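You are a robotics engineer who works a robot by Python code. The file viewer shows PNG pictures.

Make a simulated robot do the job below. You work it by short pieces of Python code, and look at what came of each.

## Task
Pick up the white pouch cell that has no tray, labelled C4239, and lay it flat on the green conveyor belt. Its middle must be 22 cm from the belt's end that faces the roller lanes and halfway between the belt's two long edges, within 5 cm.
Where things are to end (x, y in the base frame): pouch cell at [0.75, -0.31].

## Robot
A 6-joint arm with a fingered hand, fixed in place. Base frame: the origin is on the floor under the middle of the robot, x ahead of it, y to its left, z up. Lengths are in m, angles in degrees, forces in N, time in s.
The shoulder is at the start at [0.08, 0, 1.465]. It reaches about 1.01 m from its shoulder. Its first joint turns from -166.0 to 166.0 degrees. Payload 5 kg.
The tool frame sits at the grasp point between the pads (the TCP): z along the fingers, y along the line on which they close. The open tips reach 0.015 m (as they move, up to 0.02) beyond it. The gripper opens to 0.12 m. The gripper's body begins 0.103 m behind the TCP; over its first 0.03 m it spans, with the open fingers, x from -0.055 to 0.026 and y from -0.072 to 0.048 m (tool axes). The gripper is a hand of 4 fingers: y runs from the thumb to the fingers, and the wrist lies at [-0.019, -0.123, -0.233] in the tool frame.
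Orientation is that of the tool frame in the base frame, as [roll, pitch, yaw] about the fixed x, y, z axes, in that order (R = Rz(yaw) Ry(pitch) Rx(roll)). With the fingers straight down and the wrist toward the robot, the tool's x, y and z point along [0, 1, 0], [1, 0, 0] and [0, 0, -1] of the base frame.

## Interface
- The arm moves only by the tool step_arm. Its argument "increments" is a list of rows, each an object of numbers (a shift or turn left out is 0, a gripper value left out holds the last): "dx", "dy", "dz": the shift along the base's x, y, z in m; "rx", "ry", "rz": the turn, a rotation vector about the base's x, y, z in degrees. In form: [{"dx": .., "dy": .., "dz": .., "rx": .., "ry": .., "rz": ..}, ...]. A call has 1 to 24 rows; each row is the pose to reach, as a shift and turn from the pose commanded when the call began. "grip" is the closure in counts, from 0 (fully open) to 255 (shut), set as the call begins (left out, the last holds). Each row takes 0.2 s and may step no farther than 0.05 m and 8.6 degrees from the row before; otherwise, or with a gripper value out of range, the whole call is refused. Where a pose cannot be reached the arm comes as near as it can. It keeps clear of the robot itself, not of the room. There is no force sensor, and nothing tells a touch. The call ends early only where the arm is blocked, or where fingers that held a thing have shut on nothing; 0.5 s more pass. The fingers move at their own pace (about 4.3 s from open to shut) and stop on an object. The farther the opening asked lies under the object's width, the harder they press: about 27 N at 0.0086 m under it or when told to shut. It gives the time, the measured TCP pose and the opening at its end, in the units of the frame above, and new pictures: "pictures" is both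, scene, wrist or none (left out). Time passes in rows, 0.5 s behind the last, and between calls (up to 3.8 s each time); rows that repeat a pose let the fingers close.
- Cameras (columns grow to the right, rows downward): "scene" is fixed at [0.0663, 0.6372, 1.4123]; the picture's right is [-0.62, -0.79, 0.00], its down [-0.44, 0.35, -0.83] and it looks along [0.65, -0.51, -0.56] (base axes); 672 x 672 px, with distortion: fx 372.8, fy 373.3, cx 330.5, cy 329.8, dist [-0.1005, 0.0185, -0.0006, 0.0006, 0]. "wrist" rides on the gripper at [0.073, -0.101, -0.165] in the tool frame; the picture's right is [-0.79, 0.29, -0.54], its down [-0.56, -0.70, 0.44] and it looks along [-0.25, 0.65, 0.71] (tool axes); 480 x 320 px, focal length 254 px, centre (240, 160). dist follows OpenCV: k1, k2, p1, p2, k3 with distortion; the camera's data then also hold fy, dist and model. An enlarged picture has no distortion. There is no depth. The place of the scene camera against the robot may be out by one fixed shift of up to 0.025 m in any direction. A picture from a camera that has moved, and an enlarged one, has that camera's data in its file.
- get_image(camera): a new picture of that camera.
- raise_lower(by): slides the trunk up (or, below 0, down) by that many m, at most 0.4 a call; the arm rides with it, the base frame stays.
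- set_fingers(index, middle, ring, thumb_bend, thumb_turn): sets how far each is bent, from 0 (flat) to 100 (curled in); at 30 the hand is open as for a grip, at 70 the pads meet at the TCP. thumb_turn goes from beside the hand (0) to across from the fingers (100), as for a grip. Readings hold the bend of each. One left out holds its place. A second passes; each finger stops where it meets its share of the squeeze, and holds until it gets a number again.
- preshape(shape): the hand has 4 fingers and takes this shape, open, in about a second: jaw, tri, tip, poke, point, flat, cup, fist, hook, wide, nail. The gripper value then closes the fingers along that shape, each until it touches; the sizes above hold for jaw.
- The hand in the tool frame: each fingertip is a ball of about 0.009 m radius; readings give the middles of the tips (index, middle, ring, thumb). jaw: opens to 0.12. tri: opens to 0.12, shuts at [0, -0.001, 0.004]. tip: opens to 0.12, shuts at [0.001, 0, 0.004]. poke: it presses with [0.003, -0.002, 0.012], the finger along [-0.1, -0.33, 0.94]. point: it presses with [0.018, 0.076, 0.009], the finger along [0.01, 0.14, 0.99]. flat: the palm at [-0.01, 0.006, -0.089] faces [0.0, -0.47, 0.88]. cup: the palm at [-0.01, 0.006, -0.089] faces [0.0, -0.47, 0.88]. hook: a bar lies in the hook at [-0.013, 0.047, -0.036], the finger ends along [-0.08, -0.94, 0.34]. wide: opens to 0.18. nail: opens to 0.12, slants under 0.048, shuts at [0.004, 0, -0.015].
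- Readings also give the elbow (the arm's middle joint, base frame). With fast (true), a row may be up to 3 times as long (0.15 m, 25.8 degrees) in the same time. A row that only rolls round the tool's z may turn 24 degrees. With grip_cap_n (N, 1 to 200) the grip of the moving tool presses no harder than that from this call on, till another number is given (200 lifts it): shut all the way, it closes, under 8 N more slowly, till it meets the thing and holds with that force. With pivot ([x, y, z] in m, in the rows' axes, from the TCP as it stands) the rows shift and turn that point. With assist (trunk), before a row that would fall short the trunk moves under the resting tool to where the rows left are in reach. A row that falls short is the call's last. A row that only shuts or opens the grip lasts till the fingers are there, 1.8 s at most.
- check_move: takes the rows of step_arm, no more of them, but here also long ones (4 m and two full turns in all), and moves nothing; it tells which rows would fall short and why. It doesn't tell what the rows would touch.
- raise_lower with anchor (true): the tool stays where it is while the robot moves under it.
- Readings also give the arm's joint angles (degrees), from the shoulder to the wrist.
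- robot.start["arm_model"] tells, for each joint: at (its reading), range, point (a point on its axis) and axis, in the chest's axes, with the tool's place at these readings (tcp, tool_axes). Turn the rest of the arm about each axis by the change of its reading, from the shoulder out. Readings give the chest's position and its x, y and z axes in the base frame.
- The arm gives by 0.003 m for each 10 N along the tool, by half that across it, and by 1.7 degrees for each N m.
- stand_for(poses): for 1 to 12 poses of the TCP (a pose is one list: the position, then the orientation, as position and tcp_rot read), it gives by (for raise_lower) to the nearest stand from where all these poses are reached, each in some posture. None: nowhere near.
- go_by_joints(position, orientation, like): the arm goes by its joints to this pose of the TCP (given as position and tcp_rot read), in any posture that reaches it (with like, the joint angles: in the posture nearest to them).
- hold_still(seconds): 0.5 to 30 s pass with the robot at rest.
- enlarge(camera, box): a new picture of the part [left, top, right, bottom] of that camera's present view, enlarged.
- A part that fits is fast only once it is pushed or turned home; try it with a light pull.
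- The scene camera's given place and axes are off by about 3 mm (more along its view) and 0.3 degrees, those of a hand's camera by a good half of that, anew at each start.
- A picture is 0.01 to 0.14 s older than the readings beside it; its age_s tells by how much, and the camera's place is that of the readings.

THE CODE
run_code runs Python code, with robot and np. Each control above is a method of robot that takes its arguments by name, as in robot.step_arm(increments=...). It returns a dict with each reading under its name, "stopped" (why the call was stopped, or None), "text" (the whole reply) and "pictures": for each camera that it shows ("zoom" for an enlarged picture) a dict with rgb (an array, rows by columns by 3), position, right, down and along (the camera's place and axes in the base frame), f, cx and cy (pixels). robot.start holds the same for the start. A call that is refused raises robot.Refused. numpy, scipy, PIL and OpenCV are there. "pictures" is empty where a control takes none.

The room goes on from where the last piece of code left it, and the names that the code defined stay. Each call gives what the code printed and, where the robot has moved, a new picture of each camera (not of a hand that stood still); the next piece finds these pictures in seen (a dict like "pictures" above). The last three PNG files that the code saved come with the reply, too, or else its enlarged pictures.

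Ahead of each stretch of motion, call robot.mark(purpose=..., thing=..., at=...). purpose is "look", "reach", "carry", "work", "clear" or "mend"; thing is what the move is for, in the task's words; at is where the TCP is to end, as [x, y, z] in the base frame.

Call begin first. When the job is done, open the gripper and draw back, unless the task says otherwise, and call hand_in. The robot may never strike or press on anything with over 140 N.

Request:
begin()

```text
The code runs in /workdir/runs/start0.
time_s: 0.0
position: [0.4974, -0.0294, 1.1108]
tcp_rot: [-180.0, 0.0, 90.0]
gripper_width: 0.1195
shape: jaw
bend: [30.0, 30.0, 30.0, 30.0, 97.0]
fingertips: [[0.008, 0.0682, 0.0043], [-0.0138, 0.0696, 0.0044], [-0.0358, 0.0701, -0.0002], [-0.0002, -0.0688, 0.0018]]
joint angles: [9.5, 8.1, 0.0, 142.1, 6.2, -113.5, -5.1]
elbow: [0.1756, -0.0155, 1.0671]
trunk travel left (down, up): [-0.744, 0.096]
chest position: [0.0006, -0.0002, 1.4643]
chest axes: [[1.0, -0.0002, -0.0001], [0.0002, 1.0, 0.0], [0.0001, 0.0, 1.0]]
at 0 s; pictures: scene, wrist
```

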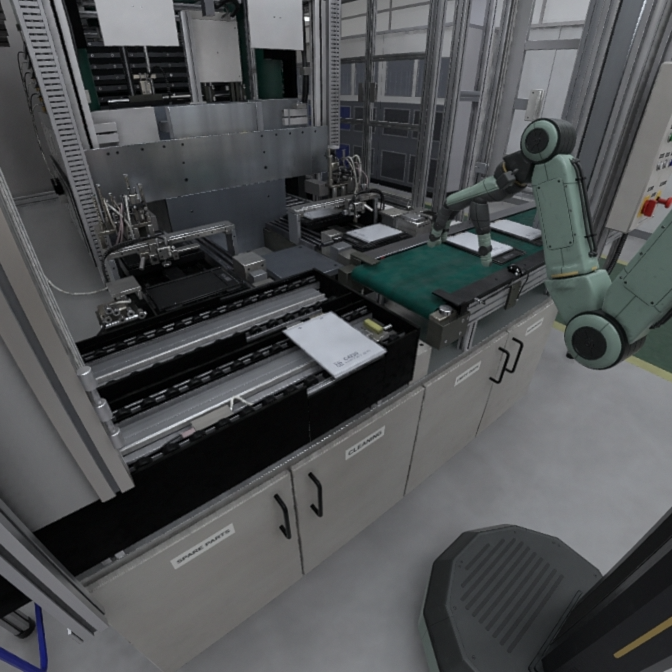

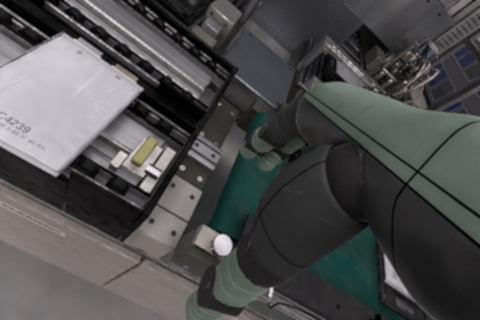

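```python
s=robot.start
print({k:v for k,v in s.items() if k not in('pictures','text')})
for c,p in s['pictures'].items():
    print(c,{k:v for k,v in p.items() if k!='rgb'})
from PIL import Image
z1=robot.enlarge(camera='scene',box=[270,285,410,425])['pictures']['zoom']
z2=robot.enlarge(camera='scene',box=[330,170,570,410])['pictures']['zoom']
z3=robot.enlarge(camera='wrist',box=[0,10,200,210])['pictures']['zoom']
for i,z in enumerate((z1,z2,z3)):
    print({k:v for k,v in z.items() if k!='rgb'},z['rgb'].shape)
    Image.fromarray(z['rgb']).save(f'z{i+1}.png')
```

```text
{'stopped': None, 'time_s': 0.0, 'position': [0.4974, -0.0294, 1.1108], 'tcp_rot': [-180.0, 0.0, 90.0], 'gripper_width': 0.1195, 'shape': 'jaw', 'bend': [30.0, 30.0, 30.0, 30.0, 97.0], 'fingertips': [[0.008, 0.0682, 0.0043], [-0.0138, 0.0696, 0.0044], [-0.0358, 0.0701, -0.0002], [-0.0002, -0.0688, 0.0018]], 'joint angles': [9.5, 8.1, 0.0, 142.1, 6.2, -113.5, -5.1], 'elbow': [0.1756, -0.0155, 1.0671], 'trunk travel left (down, up)': [-0.744, 0.096], 'chest position': [0.0006, -0.0002, 1.4643], 'chest axes': [[1.0, -0.0002, -0.0001], [0.0002, 1.0, 0.0], [0.0001, 0.0, 1.0]], 'arm_model': {'at': [9.48, 8.15, 0.0, 142.1, 6.2, -113.5, -5.1], 'range': [[-164.0, 164.0], [-66.0, 124.0], [0.0, 0.0], [2.0, 147.0], [-164.0, 164.0], [-115.0, 115.0], [-172.0, 172.0]], 'point': [[0.0799, 0.0, 0.1051], [0.0799, 0.0, 0.0001], [0.097, -0.0028, -0.1208], [0.1746, -0.0158, -0.3974], [0.261, -0.0302, -0.3222], [0.3741, -0.0491, -0.1216], [0.4163, -0.0491, -0.1775]], 'axis': [[0.0001, 0.0, -1.0], [-0.1648, -0.9863, 0.0], [0.0, 0.0, 0.0], [-0.1648, -0.9863, 0.0], [0.4895, -0.0818, 0.8682], [-0.0712, -0.996, -0.0536], [0.6018, 0.0, -0.7986]], 'slides': [False, False, False, False, False, False, False], 'tcp': [0.4971, -0.0297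, -0.3546], 'tool_axes': [[0.0002, 1.0, 0.0001], [1.0, -0.0002, 0.0], [0.0, 0.0001, -1.0]]}}
scene {'position': array([0.0663, 0.6372, 1.4123]), 'right': array([-0.6195, -0.785 ,  0.    ]), 'down': array([-0.4375,  0.3453, -0.8303]), 'along': array([ 0.6518, -0.5144, -0.5573]), 'f': 372.8, 'cx': 330.5, 'cy': 329.8, 'fy': 373.3, 'dist': array([-0.1005,  0.0185, -0.0006,  0.0006,  0.    ]), 'model': 'radial', 'age_s': 0.098}
wrist {'position': array([0.3953, 0.0422, 1.2762]), 'right': array([ 0.2887, -0.7893,  0.542 ]), 'down': array([-0.7008, -0.5599, -0.4421]), 'along': array([ 0.6524, -0.2522, -0.7147]), 'f': 254.0, 'cx': 240.0, 'cy': 160.0, 'age_s': 0.09}
{'position': array([0.0663, 0.6372, 1.4123]), 'right': array([-0.6195, -0.785 ,  0.    ]), 'down': array([-0.4375,  0.3453, -0.8303]), 'along': array([ 0.6518, -0.5144, -0.5573]), 'f': 1770.6, 'cx': 290.1, 'cy': 214.2, 'age_s': 0.098} (672, 672, 3)
{'position': array([0.0663, 0.6372, 1.4123]), 'right': array([-0.6195, -0.785 ,  0.    ]), 'down': array([-0.4375,  0.3453, -0.8303]), 'along': array([ 0.6518, -0.5144, -0.5573]), 'f': 983.9, 'cx': 1.4, 'cy': 448.4, 'age_s': 0.098} (672, 672, 3)
{'position': array([0.3953, 0.0422, 1.2762]), 'right': array([ 0.2887, -0.7893,  0.542 ]), 'down': array([-0.7008, -0.5599, -0.4421]), 'along': array([ 0.6524, -0.2522, -0.7147]), 'f': 406.5, 'cx': 384.0, 'cy': 240.0, 'age_s': 0.09} (320, 480, 3)
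at 0 s; pictures: z1.png, z2.png, z3.png
```

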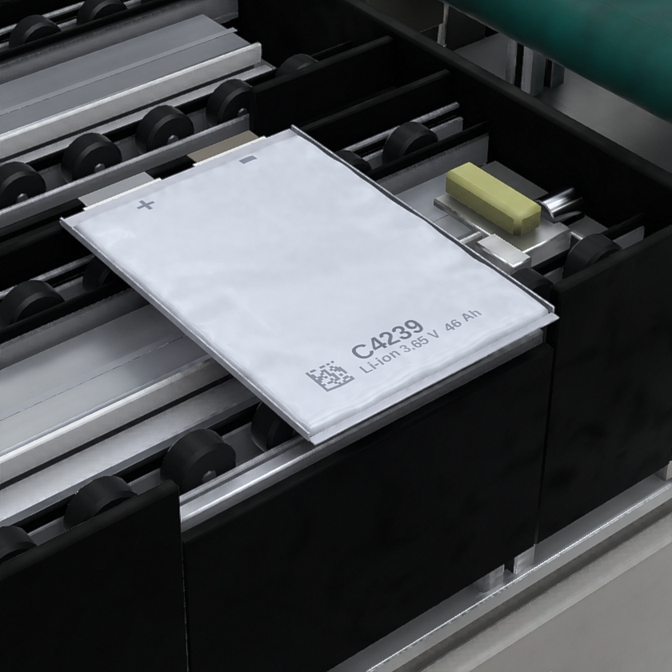

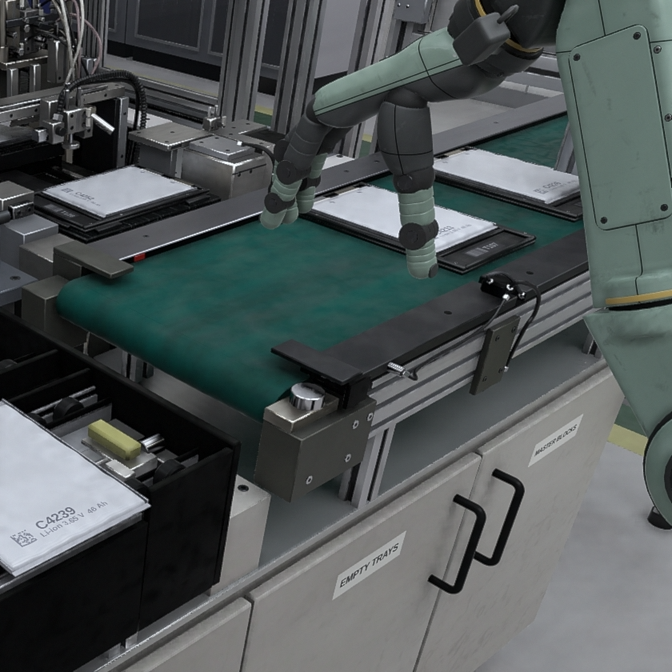

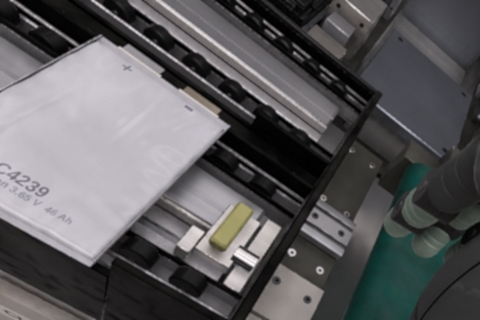

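```python
import cv2
def ray(p,u,v):
    x=(u-p['cx'])/p['f']; y=(v-p['cy'])/p.get('fy',p['f'])
    if 'dist' in p:
        K=np.array([[p['f'],0,p['cx']],[0,p.get('fy',p['f']),p['cy']],[0,0,1]])
        x,y=cv2.undistortPoints(np.array([[[u,v]]],float),K,np.array(p['dist']))[0,0]
    d=np.array(p['along'])+x*np.array(p['right'])+y*np.array(p['down'])
    return np.array(p['position']),d/np.linalg.norm(d)
def tri(*obs):
    A=np.zeros((3,3));b=np.zeros(3);R=[]
    for p,u,v in obs:
        o,d=ray(p,u,v);M=np.eye(3)-np.outer(d,d);A+=M;b+=M@o;R.append((o,M))
    X=np.linalg.solve(A,b)
    return X,[round(float(np.linalg.norm(M@(X-o))),4) for o,M in R]
def onz(p,u,v,z):
    o,d=ray(p,u,v);return o+d*(z-o[2])/d[2]
def proj(p,X):
    d=np.array(X)-np.array(p['position']);z=d@p['along'];x=d@p['right']/z;y=d@p['down']/z
    if 'dist' in p:
        k1,k2,p1,p2,k3=p['dist'];r2=x*x+y*y;k=1+k1*r2+k2*r2*r2
        x,y=x*k+2*p1*x*y+p2*(r2+2*x*x),y*k+p1*(r2+2*y*y)+2*p2*x*y
    return np.array([p['cx']+p['f']*x,p['cy']+p.get('fy',p['f'])*y])
np.set_printoptions(precision=4,suppress=True)
for n,a,b in [('FL',(62,219),(101,36)),('FR',(293,127),(229,126)),('NR',(557,317),(90,266)),('yellow',(492,190),(231,225)),('plus',(146,205),(127,68)),('minus',(248,159),(189,108))]:
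    print(n,*tri((z1,*a),(z3,*b)))
def zoom(cam,box,name):
    z=robot.enlarge(camera=cam,box=box)['pictures']['zoom']
    im=Image.fromarray(z['rgb'])
    if cam=='wrist':
        im=im.resize((960,640),Image.LANCZOS); z=dict(z); z['f']*=2; z['cx']=z['cx']*2+0.5; z['cy']=z['cy']*2+0.5; z['rgb']=np.array(im)
    im.save(name+'.png');return z
za=zoom('scene',[310,325,400,415],'za')
zb=zoom('wrist',[0,110,150,210],'zb')
zc=zoom('wrist',[130,130,400,310],'zc')
```

```text
FL [0.715 0.274 0.922] [0.0054, 0.0054]
FR [0.7123 0.1304 0.9244] [0.0067, 0.0067]
NR [0.5163 0.1298 0.9111] [0.0074, 0.0074]
yellow [0.6236 0.0671 0.9026] [0.0067, 0.0067]
plus [0.6985 0.235  0.9232] [0.0058, 0.0058]
minus [0.7004 0.1696 0.9248] [0.0064, 0.0064]
at 0 s; pictures: za.png, zb.png, zc.png
```

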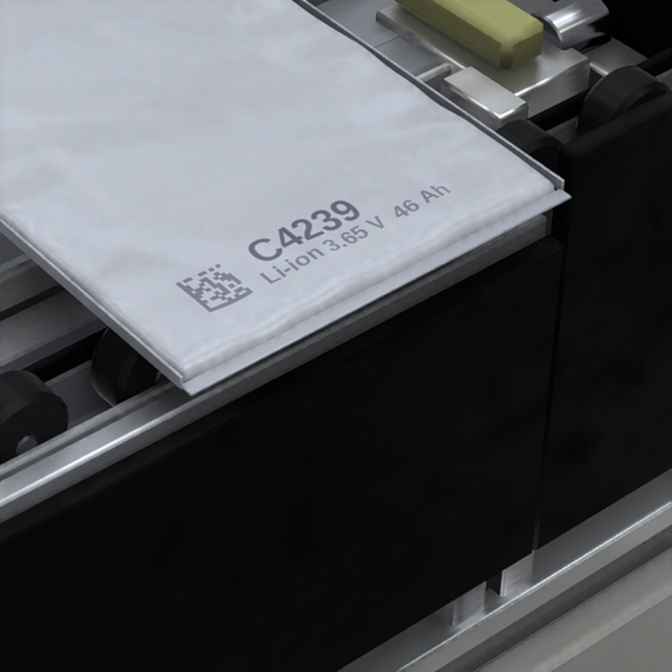

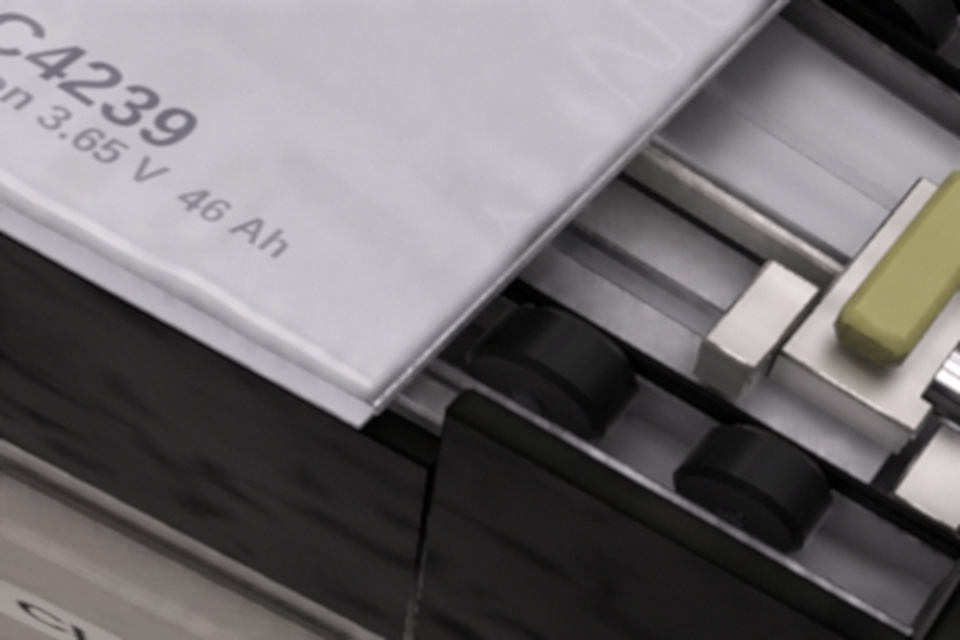

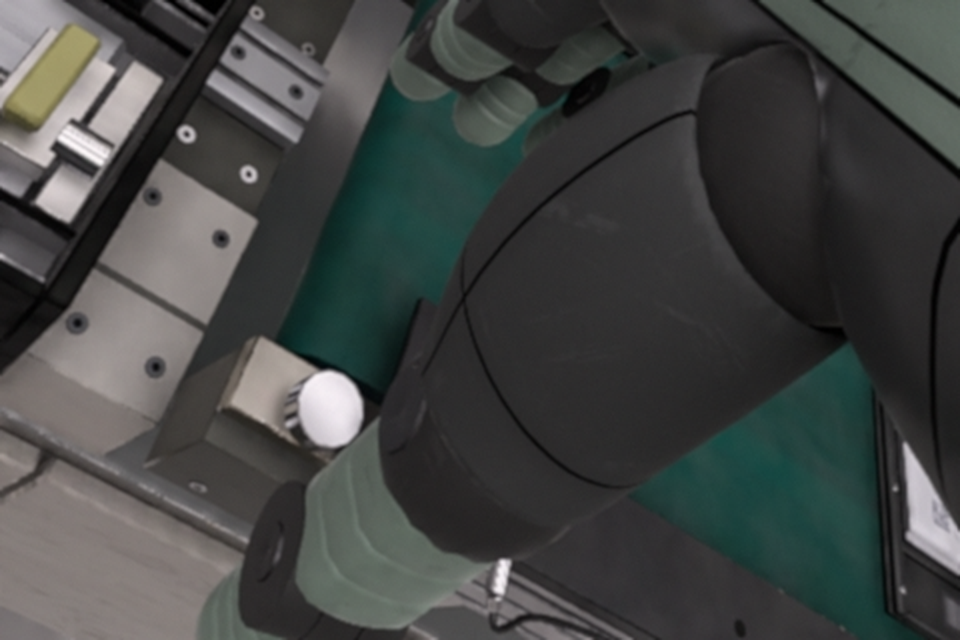

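```python
from scipy.spatial.transform import Rotation as Rot
def Rm(rpy): return Rot.from_euler('xyz',rpy,degrees=True).as_matrix()
def tips(r): return np.array(r['position'])+np.array(r['fingertips'])@Rm(r['tcp_rot']).T
zh=zoom('scene',[415,190,505,280],'zh')
for t in tips(s): print(t,proj(zh,t),proj(zc,t))
for yaw1,yaw2 in[(180,180),(0,0),(180,90),(0,90),(180,135)]:
    P=[[0.615,0.2,1.03,180,0,yaw1],[0.615,0.2,0.91,180,0,yaw1],[0.75,-0.31,1.03,180,0,yaw2],[0.75,-0.31,0.92,180,0,yaw2]]
    print(yaw1,yaw2,robot.stand_for(poses=P)['text'])
zbelt=zoom('scene',[340,210,490,360],'zbelt')
```

```text
[ 0.5656 -0.0214  1.1065] [ 54.2348 417.181 ] [418.5591  75.4253]
[ 0.567  -0.0432  1.1064] [ 95.0625 400.9438] [480.083  116.1588]
[ 0.5675 -0.0652  1.111 ] [139.5686 371.9331] [549.3546 150.9114]
[ 0.4286 -0.0296  1.109 ] [448.7874 540.0789] [253.7408 621.7244]
180 180 by: None
0 0 by: None
180 90 by: 0.0
0 90 by: None
180 135 by: None
at 0 s; pictures: scene, wrist, zh.png, zbelt.png
```

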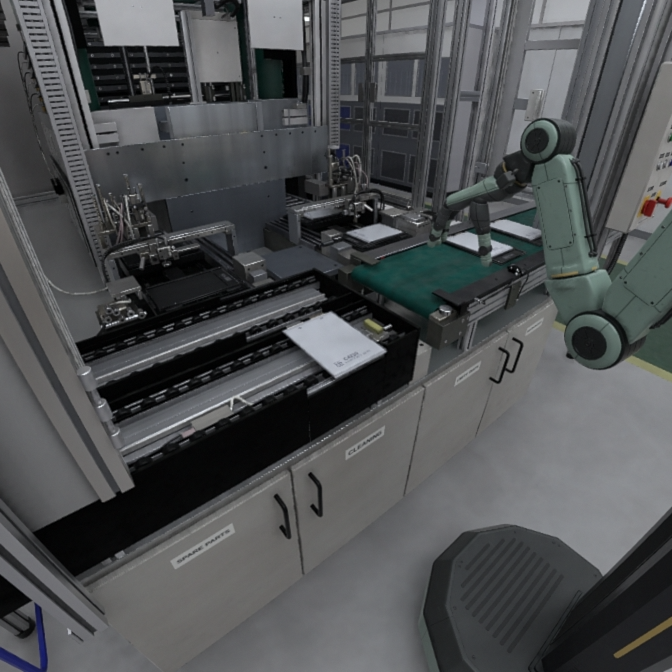

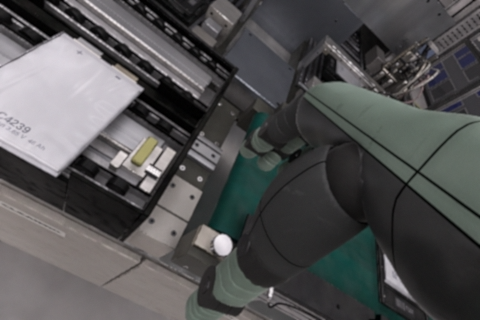

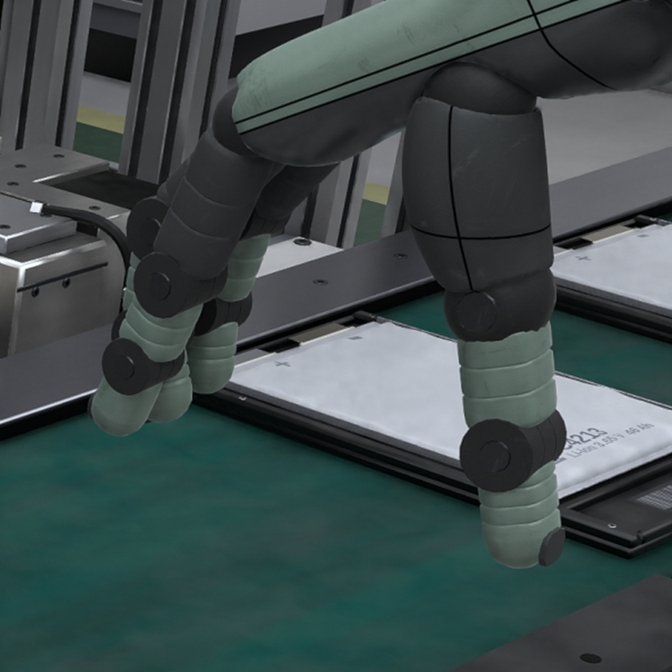

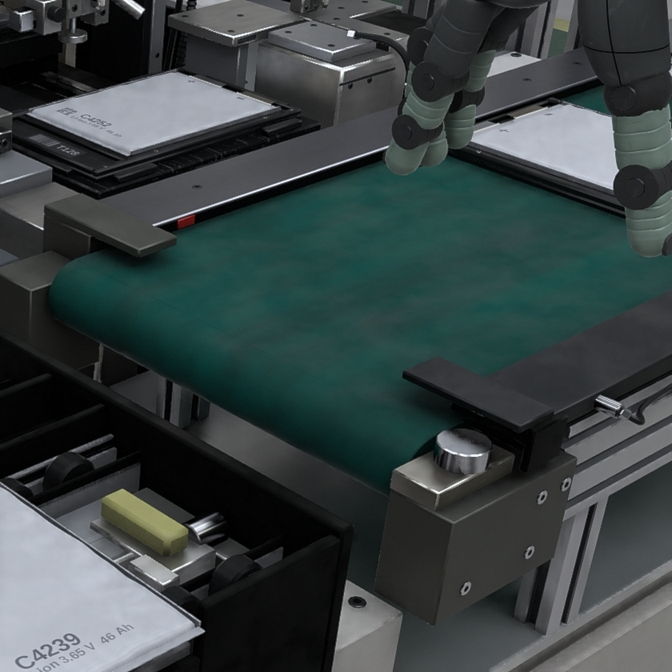

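```python
from scipy.optimize import least_squares
def sh(p,d):
    q=dict(p);q['position']=np.array(p['position'])+d;return q
pairs=[((z1,62,219),(z3,101,36)),((z1,293,127),(z3,229,126)),((za,571,197),(zb,361,428)),((z1,146,205),(z3,127,68)),((z1,248,159),(z3,189,108)),
((zbelt,463,440),(zc,331,409)),((zbelt,357,602),(zc,155,367)),((zbelt,466,589),(zc,198,487)),((za,345,212),(zb,175,127)),((za,449,192),(zb,282,259))]
tp=[(120,407),(163,395),(208,365),(515,535)]
def res(d):
    r=[]
    for t,uv in zip(tips(s),tp): r+=list((proj(sh(zh,d),t)-uv)/zh['f']*0.8/0.002)
    for a,b in pairs:
        o1,d1=ray(sh(a[0],d),*a[1:]);o2,d2=ray(*b);n=np.cross(d1,d2);n/=np.linalg.norm(n);r.append((o1-o2)@n/0.0015)
    return np.r_[r,d/0.015]
f=least_squares(res,np.zeros(3));D=f.x;print(D,f.fun)
for a,b in pairs: print(tri((sh(a[0],D),*a[1:]),b))
am=s['arm_model']
def fk(q,chest=np.array(s['chest position'])):
    R=np.eye(3);t=np.zeros(3);pts=[]
    for i in range(7):
        ax=np.array(am['axis'][i]);p=np.array(am['point'][i]);pts.append(R@p+t+chest)
        if np.linalg.norm(ax)<.5: continue
        Ri=Rot.from_rotvec(ax/np.linalg.norm(ax)*np.radians(q[i]-am['at'][i])).as_matrix()
        t=R@(p-Ri@p)+t;R=R@Ri
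    return R@np.array(am['tcp'])+t+chest,R@np.array(am['tool_axes']).T,np.array(pts)
idx=[0,1,3,4,5,6];lo=np.array(am['range'])[idx,0];hi=np.array(am['range'])[idx,1]
def ik(P,R,q0,dz=0):
    ch=np.array(s['chest position'])+[0,0,dz]
    def e(x):
        q=np.zeros(7);q[idx]=x;p,r,_=fk(q,ch)
        return np.r_[p-P,0.3*Rot.from_matrix(r@R.T).as_rotvec()]
    f=least_squares(e,np.clip(np.array(q0)[idx],lo+.01,hi-.01),bounds=(lo,hi));q=np.zeros(7);q[idx]=f.x
    return q,np.linalg.norm(f.fun),fk(q,ch)[2]
np.set_printoptions(precision=3,suppress=True,linewidth=160)
for dz in(0,-0.1,-0.2):
  for P,yaw in[([0.615,0.2,1.03],180),([0.615,0.2,0.91],180),([0.615,0.2,0.91],0),([.75,-.31,.92],180),([.75,-.31,.92],135),([.75,-.31,.92],90),([.75,-.31,1.0],90),([.75,-.31,.92],0)]:
    q,e,pts=ik(np.array(P),Rm([180,0,yaw]),am['at'],dz);print(dz,P,yaw,q.round(0),round(e,4),pts[3])
```

```text
[0.0103 0.021  0.0003] [ 0.3428  0.8527 -0.1692  0.2274 -0.3861  0.4077  1.1295 -0.114   0.0316
 -1.2607  1.0356 -0.1998 -0.7941  0.034  -1.086  -0.9166  0.5729  1.0996
  0.6885  1.398   0.0218]
(array([0.7348, 0.2866, 0.9084]), [0.0, 0.0])
(array([0.7354, 0.1369, 0.9078]), [0.0009, 0.0009])
(array([0.5286, 0.1365, 0.8972]), [0.0008, 0.0008])
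(array([0.7184, 0.2462, 0.909 ]), [0.0001, 0.0001])
(array([0.722 , 0.178 , 0.9092]), [0.0006, 0.0006])
(array([ 0.5587, -0.1161,  0.9079]), [0.0, 0.0])
(array([ 0.575 , -0.0574,  0.8027]), [0.0008, 0.0008])
(array([ 0.5272, -0.1008,  0.8204]), [0.0007, 0.0007])
(array([0.561 , 0.2014, 0.903 ]), [0.0004, 0.0004])
(array([0.5489, 0.1692, 0.9023]), [0.0008, 0.0008])
0 [0.615, 0.2, 1.03] 180 [  -8.   31.    0.   88.   39. -108.  -66.] 0.0 [0.32  0.033 1.135]
0 [0.615, 0.2, 0.91] 180 [ -8.  27.   0.  74.  37. -94. -77.] 0.0 [0.296 0.03  1.118]
0 [0.615, 0.2, 0.91] 0 [ -32.   35.    0.   59.  -34. -113.  114.] 0.0 [0.306 0.141 1.154]
0 [0.75, -0.31, 0.92] 180 [  32.   63.    0.   12.   30.  -85. -126.] 0.0905 [ 0.404 -0.202  1.315]
0 [0.75, -0.31, 0.92] 135 [ 34.  61.   0.  12.  39. -67. -93.] 0.0288 [ 0.39  -0.211  1.3  ]
0 [0.75, -0.31, 0.92] 90 [ 31.  41.   0.  50.  21. -60. -36.] 0.0 [ 0.335 -0.154  1.184]
0 [0.75, -0.31, 1.0] 90 [ 31.  42.   0.  63.  19. -73. -32.] 0.0 [ 0.337 -0.155  1.186]
0 [0.75, -0.31, 0.92] 0 [ 16.  53.   0.  27. -37. -72.  83.] 0.0 [ 0.415 -0.096  1.25 ]
-0.1 [0.615, 0.2, 1.03] 180 [  -8.   37.    0.   94.   43. -115.  -58.] 0.0159 [0.353 0.037 1.062]
-0.1 [0.615, 0.2, 0.91] 180 [  -8.   30.    0.   86.   38. -106.  -68.] 0.0 [0.314 0.032 1.031]
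-0.1 [0.615, 0.2, 0.91] 0 [ -32.   38.    0.   65.  -38. -115.  107.] 0.0536 [0.321 0.148 1.069]
-0.1 [0.75, -0.31, 0.92] 180 [  32.   70.    0.   12.   31.  -94. -123.] 0.0672 [ 0.416 -0.211  1.262]
-0.1 [0.75, -0.31, 0.92] 135 [ 35.  68.   0.  12.  38. -76. -88.] 0.0024 [ 0.404 -0.223  1.25 ]
-0.1 [0.75, -0.31, 0.92] 90 [ 31.  42.   0.  65.  19. -75. -31.] 0.0 [ 0.339 -0.156  1.089]
-0.1 [0.75, -0.31, 1.0] 90 [ 31.  46.   0.  72.  18. -85. -27.] 0.0 [ 0.354 -0.165  1.109]
-0.1 [0.75, -0.31, 0.92] 0 [ 16.  50.   0.  51. -35. -89.  71.] 0.0 [ 0.403 -0.093  1.13 ]
-0.2 [0.615, 0.2, 1.03] 180 [  -7.   43.    0.   95.   48. -115.  -50.] 0.0605 [0.385 0.037 0.994]
-0.2 [0.615, 0.2, 0.91] 180 [  -8.   36.    0.   93.   42. -115.  -59.] 0.0059 [0.348 0.037 0.957]
-0.2 [0.615, 0.2, 0.91] 0 [ -31.   39.    0.   74.  -44. -115.   97.] 0.1104 [0.326 0.15  0.974]
-0.2 [0.75, -0.31, 0.92] 180 [  32.   77.    0.   12.   32. -101. -119.] 0.0528 [ 0.423 -0.216  1.211]
-0.2 [0.75, -0.31, 0.92] 135 [ 35.  64.   0.  38.  36. -93. -75.] 0.0 [ 0.396 -0.218  1.122]
-0.2 [0.75, -0.31, 0.92] 90 [ 31.  47.   0.  73.  18. -87. -27.] 0.0 [ 0.359 -0.168  1.016]
-0.2 [0.75, -0.31, 1.0] 90 [ 31.  53.   0.  76.  18. -96. -24.] 0.0 [ 0.379 -0.18   1.051]
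-0.2 [0.75, -0.31, 0.92] 0 [  16.   53.    0.   60.  -36. -100.   63.] 0.0 [ 0.416 -0.097  1.052]
at 0 s; pictures: none, as the robot has not moved
```

```python
zt=zoom('scene',[440,215,540,315],'zt')
zw=zoom('wrist',[300,200,480,320],'zw')
print(tri((sh(zh,D),632,553),(zc,890,612)))
print(tri((sh(zh,D),612,526),(zc,902,591)))
for z in(0.87,0.88,0.89,0.90):
    print(z,'tray near',onz(sh(zh,D),632,558,z),'tray far',onz(sh(zbelt,D),450,158,z),'far edge',onz(sh(zbelt,D),300,197,z),onz(sh(zbelt,D),85,255,z))
```

```text
(array([ 0.636, -0.54 ,  0.892]), [0.003, 0.003])
(array([ 0.647, -0.536,  0.904]), [0.0026, 0.0026])
0.87 tray near [ 0.655 -0.588  0.87 ] tray far [ 0.922 -0.585  0.87 ] far edge [ 0.944 -0.406  0.87 ] [ 0.969 -0.177  0.87 ]
0.88 tray near [ 0.644 -0.565  0.88 ] tray far [ 0.906 -0.562  0.88 ] far edge [ 0.928 -0.386  0.88 ] [ 0.953 -0.161  0.88 ]
0.89 tray near [ 0.633 -0.542  0.89 ] tray far [ 0.891 -0.539  0.89 ] far edge [ 0.912 -0.367  0.89 ] [ 0.936 -0.146  0.89 ]
0.9 tray near [ 0.623 -0.519  0.9  ] tray far [ 0.875 -0.516  0.9  ] far edge [ 0.896 -0.347  0.9  ] [ 0.92 -0.13  0.9 ]
at 0 s; pictures: zt.png, zw.png
```

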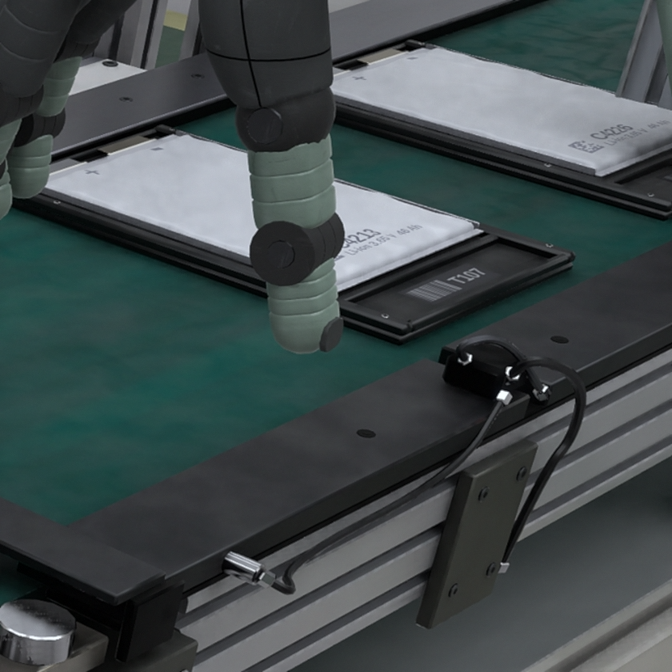

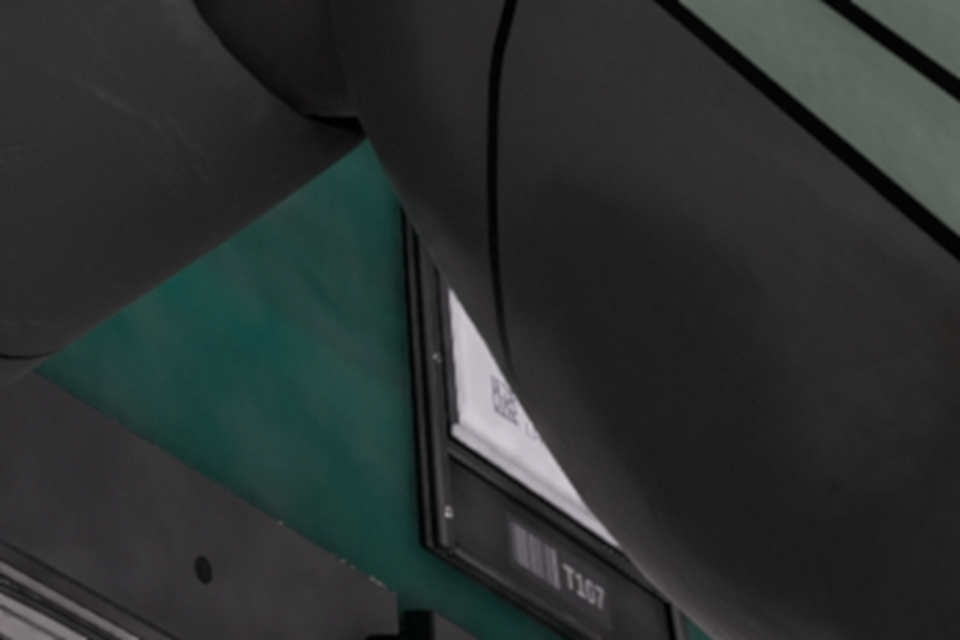

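```python
cmdP=np.array(s['position']);cmdR=Rm(s['tcp_rot'])
def rows_for(poses):
    out=[]
    for P,R in poses:
        d=np.array(P)-cmdP;rv=Rot.from_matrix(R@cmdR.T).as_rotvec(degrees=True)
        out.append(dict(dx=float(d[0]),dy=float(d[1]),dz=float(d[2]),rx=float(rv[0]),ry=float(rv[1]),rz=float(rv[2])))
    return out
def ease(n,a=0.25):
    t=np.linspace(0,1,2001);v=np.minimum(1,np.minimum(t,1-t)/a);c=np.cumsum(v);c/=c[-1]
    return np.interp(np.arange(1,n+1)/n,t,c)
def line(P,R,n):
    rv=Rot.from_matrix(R@cmdR.T).as_rotvec()
    return [(cmdP+(np.array(P)-cmdP)*u,Rot.from_rotvec(rv*u).as_matrix()@cmdR) for u in ease(n)]
def go(poses,**k):
    global cmdP,cmdR
    r=robot.step_arm(increments=rows_for(poses),**k);cmdP=np.array(poses[-1][0]);cmdR=poses[-1][1]
    print(r['text']);return r
H=[0.628,0.211,0.965]
pl=line(H,Rm([180,0,180]),15)
us=ease(15)
pl=[(np.r_[p[:2],cmdP[2]+(H[2]-cmdP[2])*u**1.3],R) for (p,R),u in zip(pl,us)]
q=am['at']
for p,R in pl:
    q,e,pts=ik(p,R,q);print(p,q.round(0),round(e,4))
c=robot.check_move(increments=rows_for(pl));print(c['text'])
```

```text
[ 0.499 -0.027  1.11 ] [   9.    8.    0.  142.    7. -114.   -6.] 0.0
[ 0.504 -0.018  1.108] [   9.    9.    0.  141.    8. -113.   -7.] 0.0
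[ 0.511 -0.004  1.103] [   8.    9.    0.  139.   11. -112.  -10.] 0.0
[0.522 0.016 1.094] [   7.   10.    0.  136.   15. -110.  -14.] 0.0
[0.534 0.037 1.083] [   5.   11.    0.  132.   19. -108.  -19.] 0.0
[0.545 0.059 1.071] [   4.   12.    0.  127.   22. -107.  -24.] 0.0
[0.557 0.08  1.058] [   2.   13.    0.  122.   25. -105.  -30.] 0.0
[0.569 0.102 1.045] [   1.   15.    0.  117.   28. -104.  -36.] 0.0
[0.58  0.123 1.03 ] [  -1.   17.    0.  111.   31. -103.  -42.] 0.0
[0.592 0.144 1.015] [  -3.   20.    0.  104.   33. -102.  -49.] 0.0
[0.603 0.166 1.   ] [  -5.   22.    0.   96.   35. -101.  -56.] 0.0
[0.614 0.185 0.985] [  -7.   25.    0.   89.   36. -100.  -63.] 0.0
[0.622 0.2   0.974] [ -8.  28.   0.  83.  37. -99. -68.] 0.0
[0.626 0.208 0.967] [ -9.  30.   0.  79.  37. -99. -71.] 0.0
[0.628 0.211 0.965] [ -9.  30.   0.  77.  37. -99. -72.] 0.0
every row is in reach
fingertips at the last pose, as now bent (base frame): [[0.62, 0.279, 0.961], [0.642, 0.28, 0.96], [0.664, 0.28, 0.965], [0.628, 0.142, 0.963]]
at 0 s; pictures: scene, wrist
```

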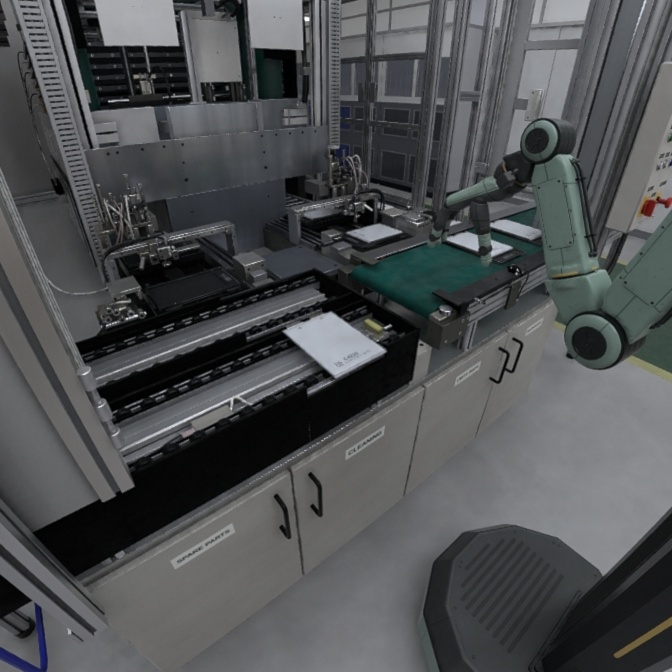

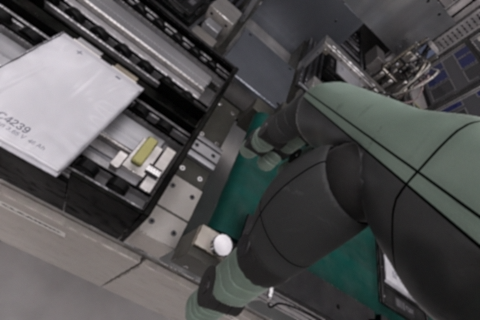

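```python
robot.mark(purpose='reach',thing='white pouch cell C4239',at=[0.628,0.211,0.90])
r0=robot.preshape(shape='wide');print(r0['text'])
r1=go(pl,grip=17,pictures='both')
print(tips(r1))
h1=zoom('scene',[265,250,405,390],'h1')
w1=zoom('wrist',[0,0,480,320],'w1')
```

```text
time_s: 0.9
position: [0.4974, -0.0293, 1.1108]
tcp_rot: [-180.0, 0.0, 90.0]
gripper_width: 0.1774
shape: wide
bend: [14.0, 16.0, 15.0, 0.0, 100.0]
fingertips: [[0.008, 0.0978, -0.0173], [-0.0136, 0.0974, -0.0171], [-0.0355, 0.0953, -0.0187], [0.0004, -0.1005, -0.0187]]
joint angles: [9.5, 8.1, 0.0, 142.1, 6.2, -113.5, -5.1]
elbow: [0.1756, -0.0155, 1.0671]
trunk travel left (down, up): [-0.744, 0.096]
chest position: [0.0006, -0.0002, 1.4643]
chest axes: [[1.0, 0.0001, 0.0], [-0.0001, 1.0, 0.0], [0.0, 0.0, 1.0]]
time_s: 4.4
position: [0.6276, 0.2107, 0.9642]
tcp_rot: [-179.8, -0.2, 179.8]
gripper_width: 0.168
shape: wide
bend: [18.0, 19.0, 16.0, 0.0, 100.0]
fingertips: [[0.0073, 0.0927, -0.0144], [-0.0142, 0.0933, -0.0124], [-0.0355, 0.094, -0.0179], [-0.0007, -0.0944, -0.0145]]
joint angles: [-8.9, 30.3, 0.0, 77.0, 36.9, -98.7, -72.3]
elbow: [0.3159, 0.0372, 1.1329]
joints allow a turn about the tool's z of: [170.0, -70.0]
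trunk travel left (down, up): [-0.744, 0.096]
chest position: [0.0005, -0.0002, 1.4643]
chest axes: [[1.0, 0.0, 0.0], [0.0, 1.0, 0.0], [0.0, 0.0, 1.0]]
[[0.621 0.303 0.978]
 [0.642 0.304 0.976]
 [0.663 0.305 0.982]
 [0.628 0.116 0.979]]
at 4 s; pictures: scene, wrist, h1.png, w1.png
```

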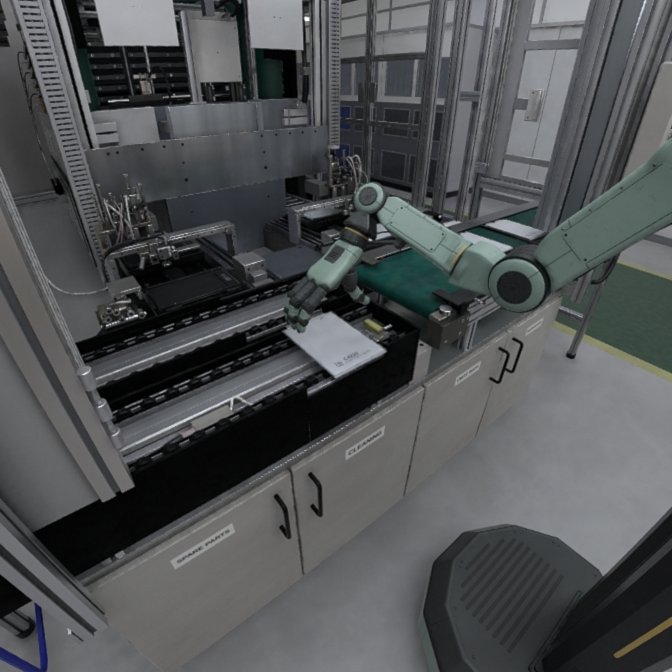

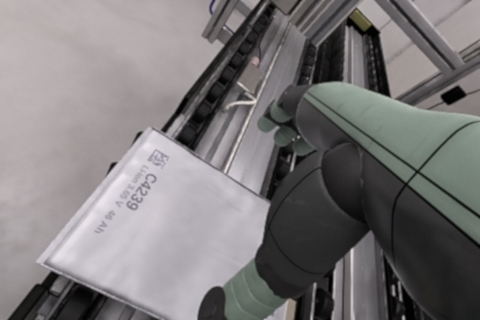

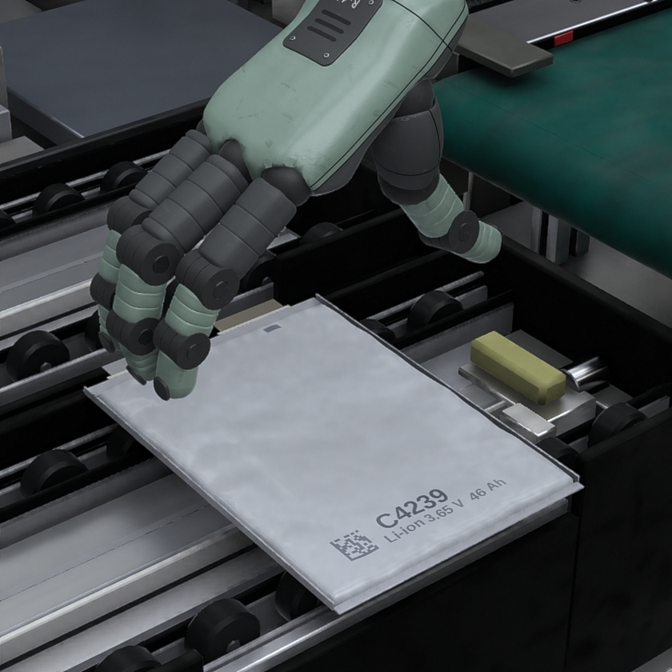

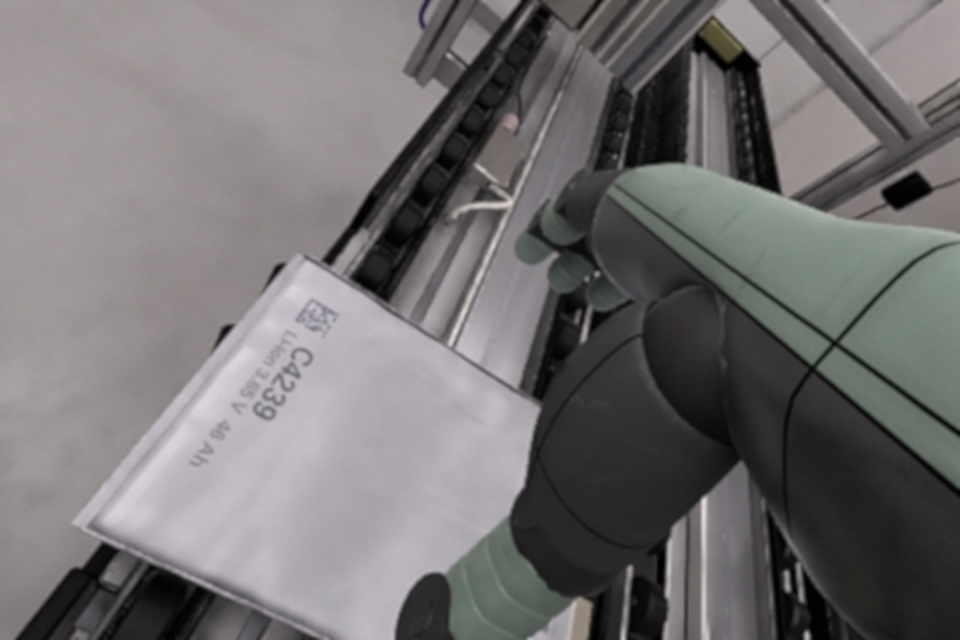

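```python
w2=zoom('wrist',[90,115,225,205],'w2')
w3=zoom('wrist',[10,190,190,310],'w3')
h2=zoom('scene',[315,340,375,400],'h2')
```

```text
at 4 s; pictures: w2.png, w3.png, h2.png
```

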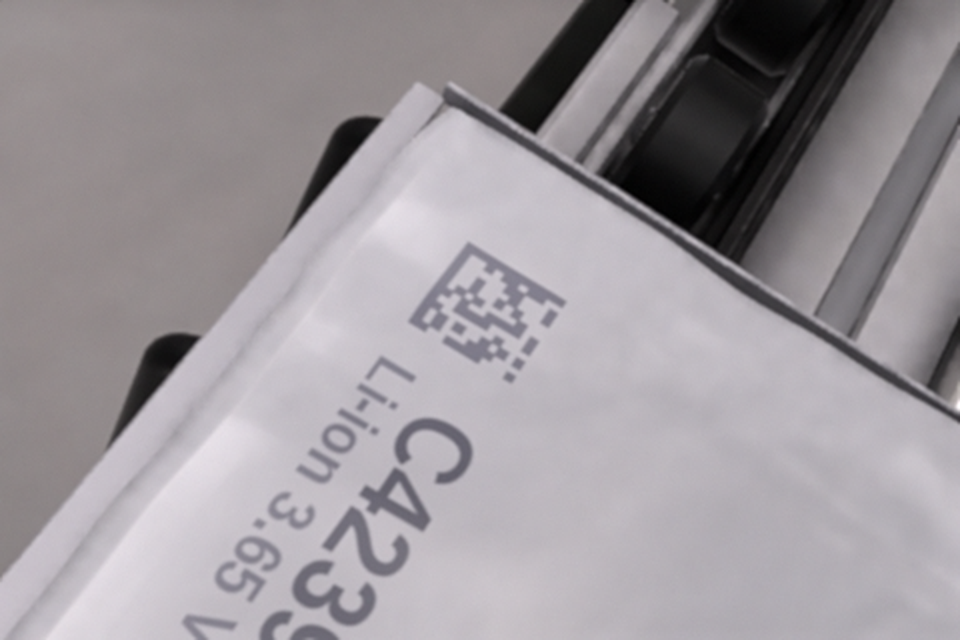

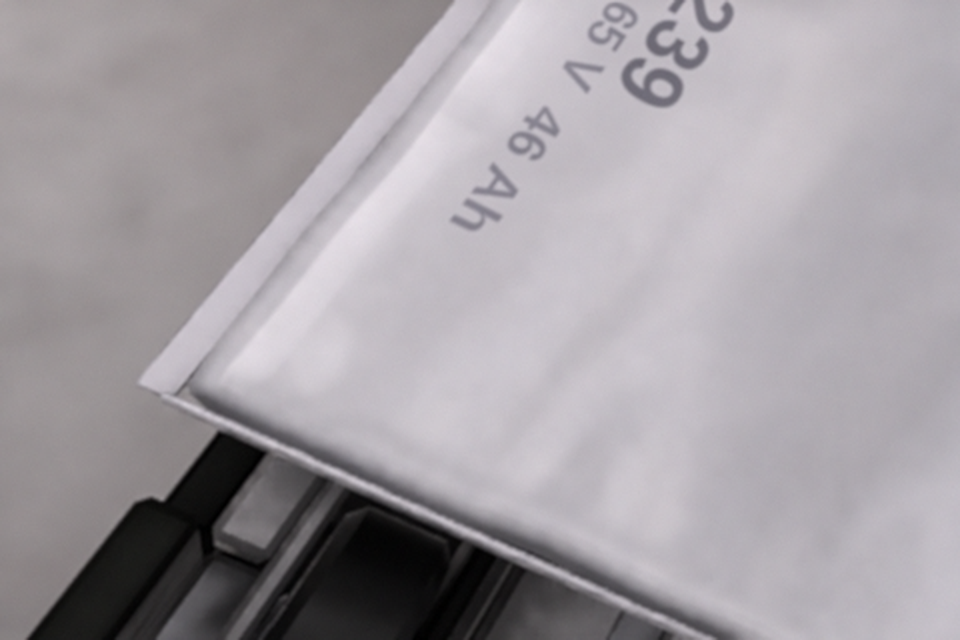

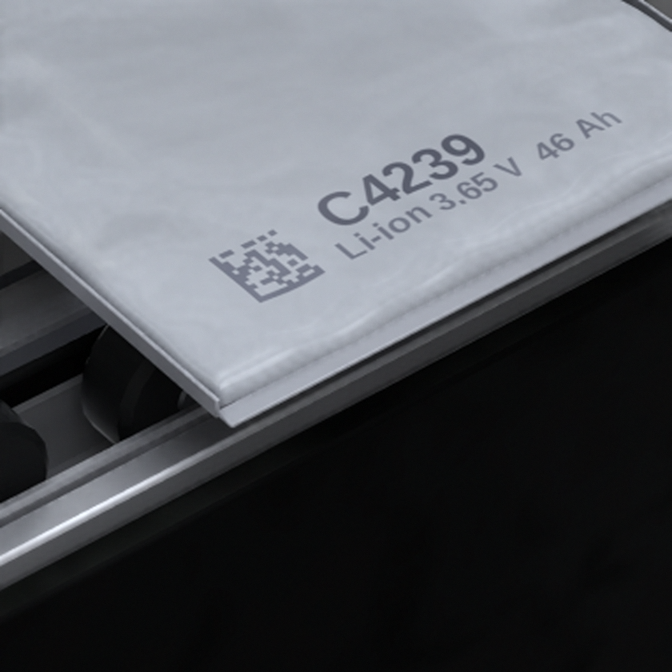

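```python
np.set_printoptions(precision=4,suppress=True,linewidth=160)
SC=np.array(s['pictures']['scene']['position'])
def isscene(p): return np.linalg.norm(np.array(p['position'])-SC)<1e-3
def cor(p,x):
    q=dict(p);B=np.array([p['right'],p['down'],p['along']]).T
    if isscene(p): d=x[0:3];rv=x[3:6]
    else: d=B@x[6:9];rv=x[9:12]
    B2=B@Rot.from_rotvec(rv).as_matrix()
    q['position']=np.array(p['position'])+d;q['right'],q['down'],q['along']=B2.T;return q
F={
'NL':[(h2,232,427),(w2,418,82)],
'NLfold':[(h2,217,401),(w2,450,82)],
'NR':[(za,571,197),(zb,361,428),(w3,137,383)],
'qr1':[(h2,258,304),(w2,469,242)],
'qr2':[(h2,208,260),(w2,567,301)],
'qr3':[(h2,325,273),(w2,409,323)],
'h':[(h2,621,119),(zb,280,259),(w3,451,220)],
'V':[(h2,518,176),(zb,140,183),(w3,564,63)],
'9':[(h2,462,146),(zb,178,122),(w3,661,87)],
'FL':[(z1,62,219),(z3,101,36)],
'FR':[(z1,293,127),(z3,229,126)],
'plus':[(z1,146,205),(z3,127,68)],
'minus':[(z1,248,159),(z3,189,108)],
'knob':[(zbelt,463,440),(zc,331,409)],
'screw1':[(zbelt,357,602),(zc,155,367)],
'screw2':[(zbelt,466,589),(zc,198,487)],
'railhole':[(zt,366,433),(zw,203,569)],
'trayscrew':[(zt,385,316),(zw,449,513)],
'traycellcorner':[(zt,339,292),(zw,451,435)],
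'traybottom':[(zt,400,344),(zw,423,547)],
'smallblock1':[(za,469,67),(zb,818,289)],
'smallblock2':[(za,502,117),(zb,746,366)],
}
Kn=[(zh,t,uv,0.002) for t,uv in zip(tips(s),tp)]+[(h1,tips(r1)[0],(175,380),0.002),(h1,tips(r1)[3],(483,244),0.002)]
def ba():
    names=list(F);X0=[tri(*[(cor(p,np.r_[D,np.zeros(9)]),u,v) for p,u,v in F[n]])[0] for n in names]
    def res(x):
        r=[x[0:3]/0.015,x[3:6]/np.radians(.3),x[6:9]/0.0018,x[9:12]/np.radians(.18)]
        for i,n in enumerate(names):
            X=x[12+3*i:15+3*i]
            for p,u,v in F[n]: r.append((proj(cor(p,x),X)-(u,v))/p['f']/(0.0008 if isscene(p) else 0.002))
        for p,X,uv,sg in Kn: r.append((proj(cor(p,x),X)-uv)/p['f']*np.linalg.norm(X-p['position'])/sg)
        return np.concatenate(r)
    f=least_squares(res,np.r_[D,np.zeros(9),np.ravel(X0)],loss='soft_l1',x_scale=0.001);x=f.x
    sd=np.sqrt(np.diag(np.linalg.inv(f.jac.T@f.jac)))
    print(x[:3],np.degrees(x[3:6]),x[6:9],np.degrees(x[9:12]),f.cost)
    for i,n in enumerate(names):
        X=x[12+3*i:15+3*i];print(n,X,sd[12+3*i:15+3*i],[np.linalg.norm(proj(cor(p,x),X)-(u,v)).round(1) for p,u,v in F[n]])
    return x[:12]
CX=ba()
for t in tips(r1): print(proj(cor(h1,CX),t),proj(cor(w1,CX),t))
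```

```text
[0.0008 0.0132 0.0001] [ 0.0436 -0.7001 -0.1675] [-0.0007  0.0002  0.0017] [-0.0746 -0.0739 -0.0051] 10.497874571740919
NL [0.5268 0.2855 0.898 ] [0.0008 0.0011 0.0017] [np.float64(0.4), np.float64(0.3)]
NLfold [0.5307 0.2859 0.9019] [0.0008 0.0011 0.0017] [np.float64(0.2), np.float64(0.2)]
NR [0.5275 0.1358 0.8972] [0.0006 0.0005 0.0018] [np.float64(0.6), np.float64(0.9), np.float64(0.4)]
qr1 [0.5468 0.2631 0.9031] [0.0008 0.001  0.0017] [np.float64(0.7), np.float64(0.6)]
qr2 [0.5626 0.2632 0.9039] [0.0009 0.001  0.0017] [np.float64(0.3), np.float64(0.2)]
qr3 [0.5468 0.2468 0.9027] [0.0008 0.0009 0.0017] [np.float64(0.4), np.float64(0.4)]
h [0.5469 0.1685 0.9034] [0.0007 0.0005 0.0018] [np.float64(2.0), np.float64(1.0), np.float64(0.6)]
V [0.5464 0.1966 0.9025] [0.0007 0.0006 0.0018] [np.float64(2.6), np.float64(1.4), np.float64(0.9)]
9 [0.5606 0.2005 0.9037] [0.0008 0.0007 0.0018] [np.float64(2.8), np.float64(1.1), np.float64(0.8)]
FL [0.7344 0.2864 0.9069] [0.0019 0.0013 0.0022] [np.float64(0.1), np.float64(0.1)]
FR [0.7351 0.137  0.9065] [0.0021 0.0012 0.0023] [np.float64(0.8), np.float64(0.6)]
plus [0.7179 0.2459 0.9077] [0.0018 0.0011 0.0021] [np.float64(0.2), np.float64(0.1)]
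minus [0.7214 0.1779 0.908 ] [0.0019 0.0011 0.0022] [np.float64(0.6), np.float64(0.4)]
knob [ 0.5581 -0.1147  0.9083] [0.0018 0.0024 0.0027] [np.float64(0.8), np.float64(1.2)]
screw1 [ 0.5746 -0.0566  0.8028] [0.0017 0.0019 0.0031] [np.float64(0.4), np.float64(0.6)]
screw2 [ 0.5268 -0.0996  0.821 ] [0.0016 0.0021 0.0031] [np.float64(0.3), np.float64(0.5)]
railhole [ 0.5656 -0.3745  0.9135] [0.0039 0.0082 0.0055] [np.float64(0.1), np.float64(0.2)]
trayscrew [ 0.6475 -0.5292  0.9055] [0.0078 0.0163 0.0089] [np.float64(0.4), np.float64(0.7)]
traycellcorner [ 0.6773 -0.5281  0.91  ] [0.0092 0.0172 0.0093] [np.float64(2.2), np.float64(3.7)]
traybottom [ 0.6334 -0.5258  0.895 ] [0.0072 0.0154 0.0087] [np.float64(1.0), np.float64(1.4)]
smallblock1 [0.623  0.0878 0.874 ] [0.0014 0.001  0.0022] [np.float64(0.4), np.float64(0.7)]
smallblock2 [0.6007 0.0916 0.8663] [0.0016 0.0012 0.0024] [np.float64(2.6), np.float64(10.7)]
[175.8674 380.6173] [531.6243 255.6367]
[148.3805 363.8946] [561.9794 282.2685]
[120.8156 334.1711] [600.6914 300.2655]
[481.1575 243.9809] [391.4487 728.0149]
at 4 s; pictures: none, as the robot has not moved
```

```python
h3=zoom('scene',[325,260,385,320],'h3')
h4=zoom('scene',[272,272,342,342],'h4')
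def onx(p,u,v,x):
    o,d=ray(p,u,v);return o+d*(x-o[0])/d[0]
def totool(X,r): return (X-np.array(r['position']))@Rm(r['tcp_rot'])
for n,uv,x in[('dip',(194,352),.611),('pip',(222,290),.610),('thIP',(462,231),.617)]:
    print(n,totool(onx(cor(h1,CX),*uv,x),r1))
def ony(p,u,v,y):
    o,d=ray(p,u,v);return o+d*(y-o[1])/d[1]
for n,uv,y in[('dip',(122,366),-.0114),('pip',(158,284),-.0104),('thIP',(494,456),-.0186),('thMCP',(477,311),-.0166)]:
    print('jaw',n,totool(ony(cor(zh,CX),*uv,y),s))
```

```text
dip [ 0.017   0.0886 -0.0327]
pip [ 0.0181  0.0734 -0.0587]
thIP [ 0.0105 -0.071  -0.0348]
jaw dip [ 0.018   0.0623 -0.0146]
jaw pip [ 0.019   0.053  -0.0432]
jaw thIP [ 0.0108 -0.0626 -0.0222]
jaw thMCP [ 0.0128 -0.0487 -0.0605]
at 4 s; pictures: h3.png, h4.png
```

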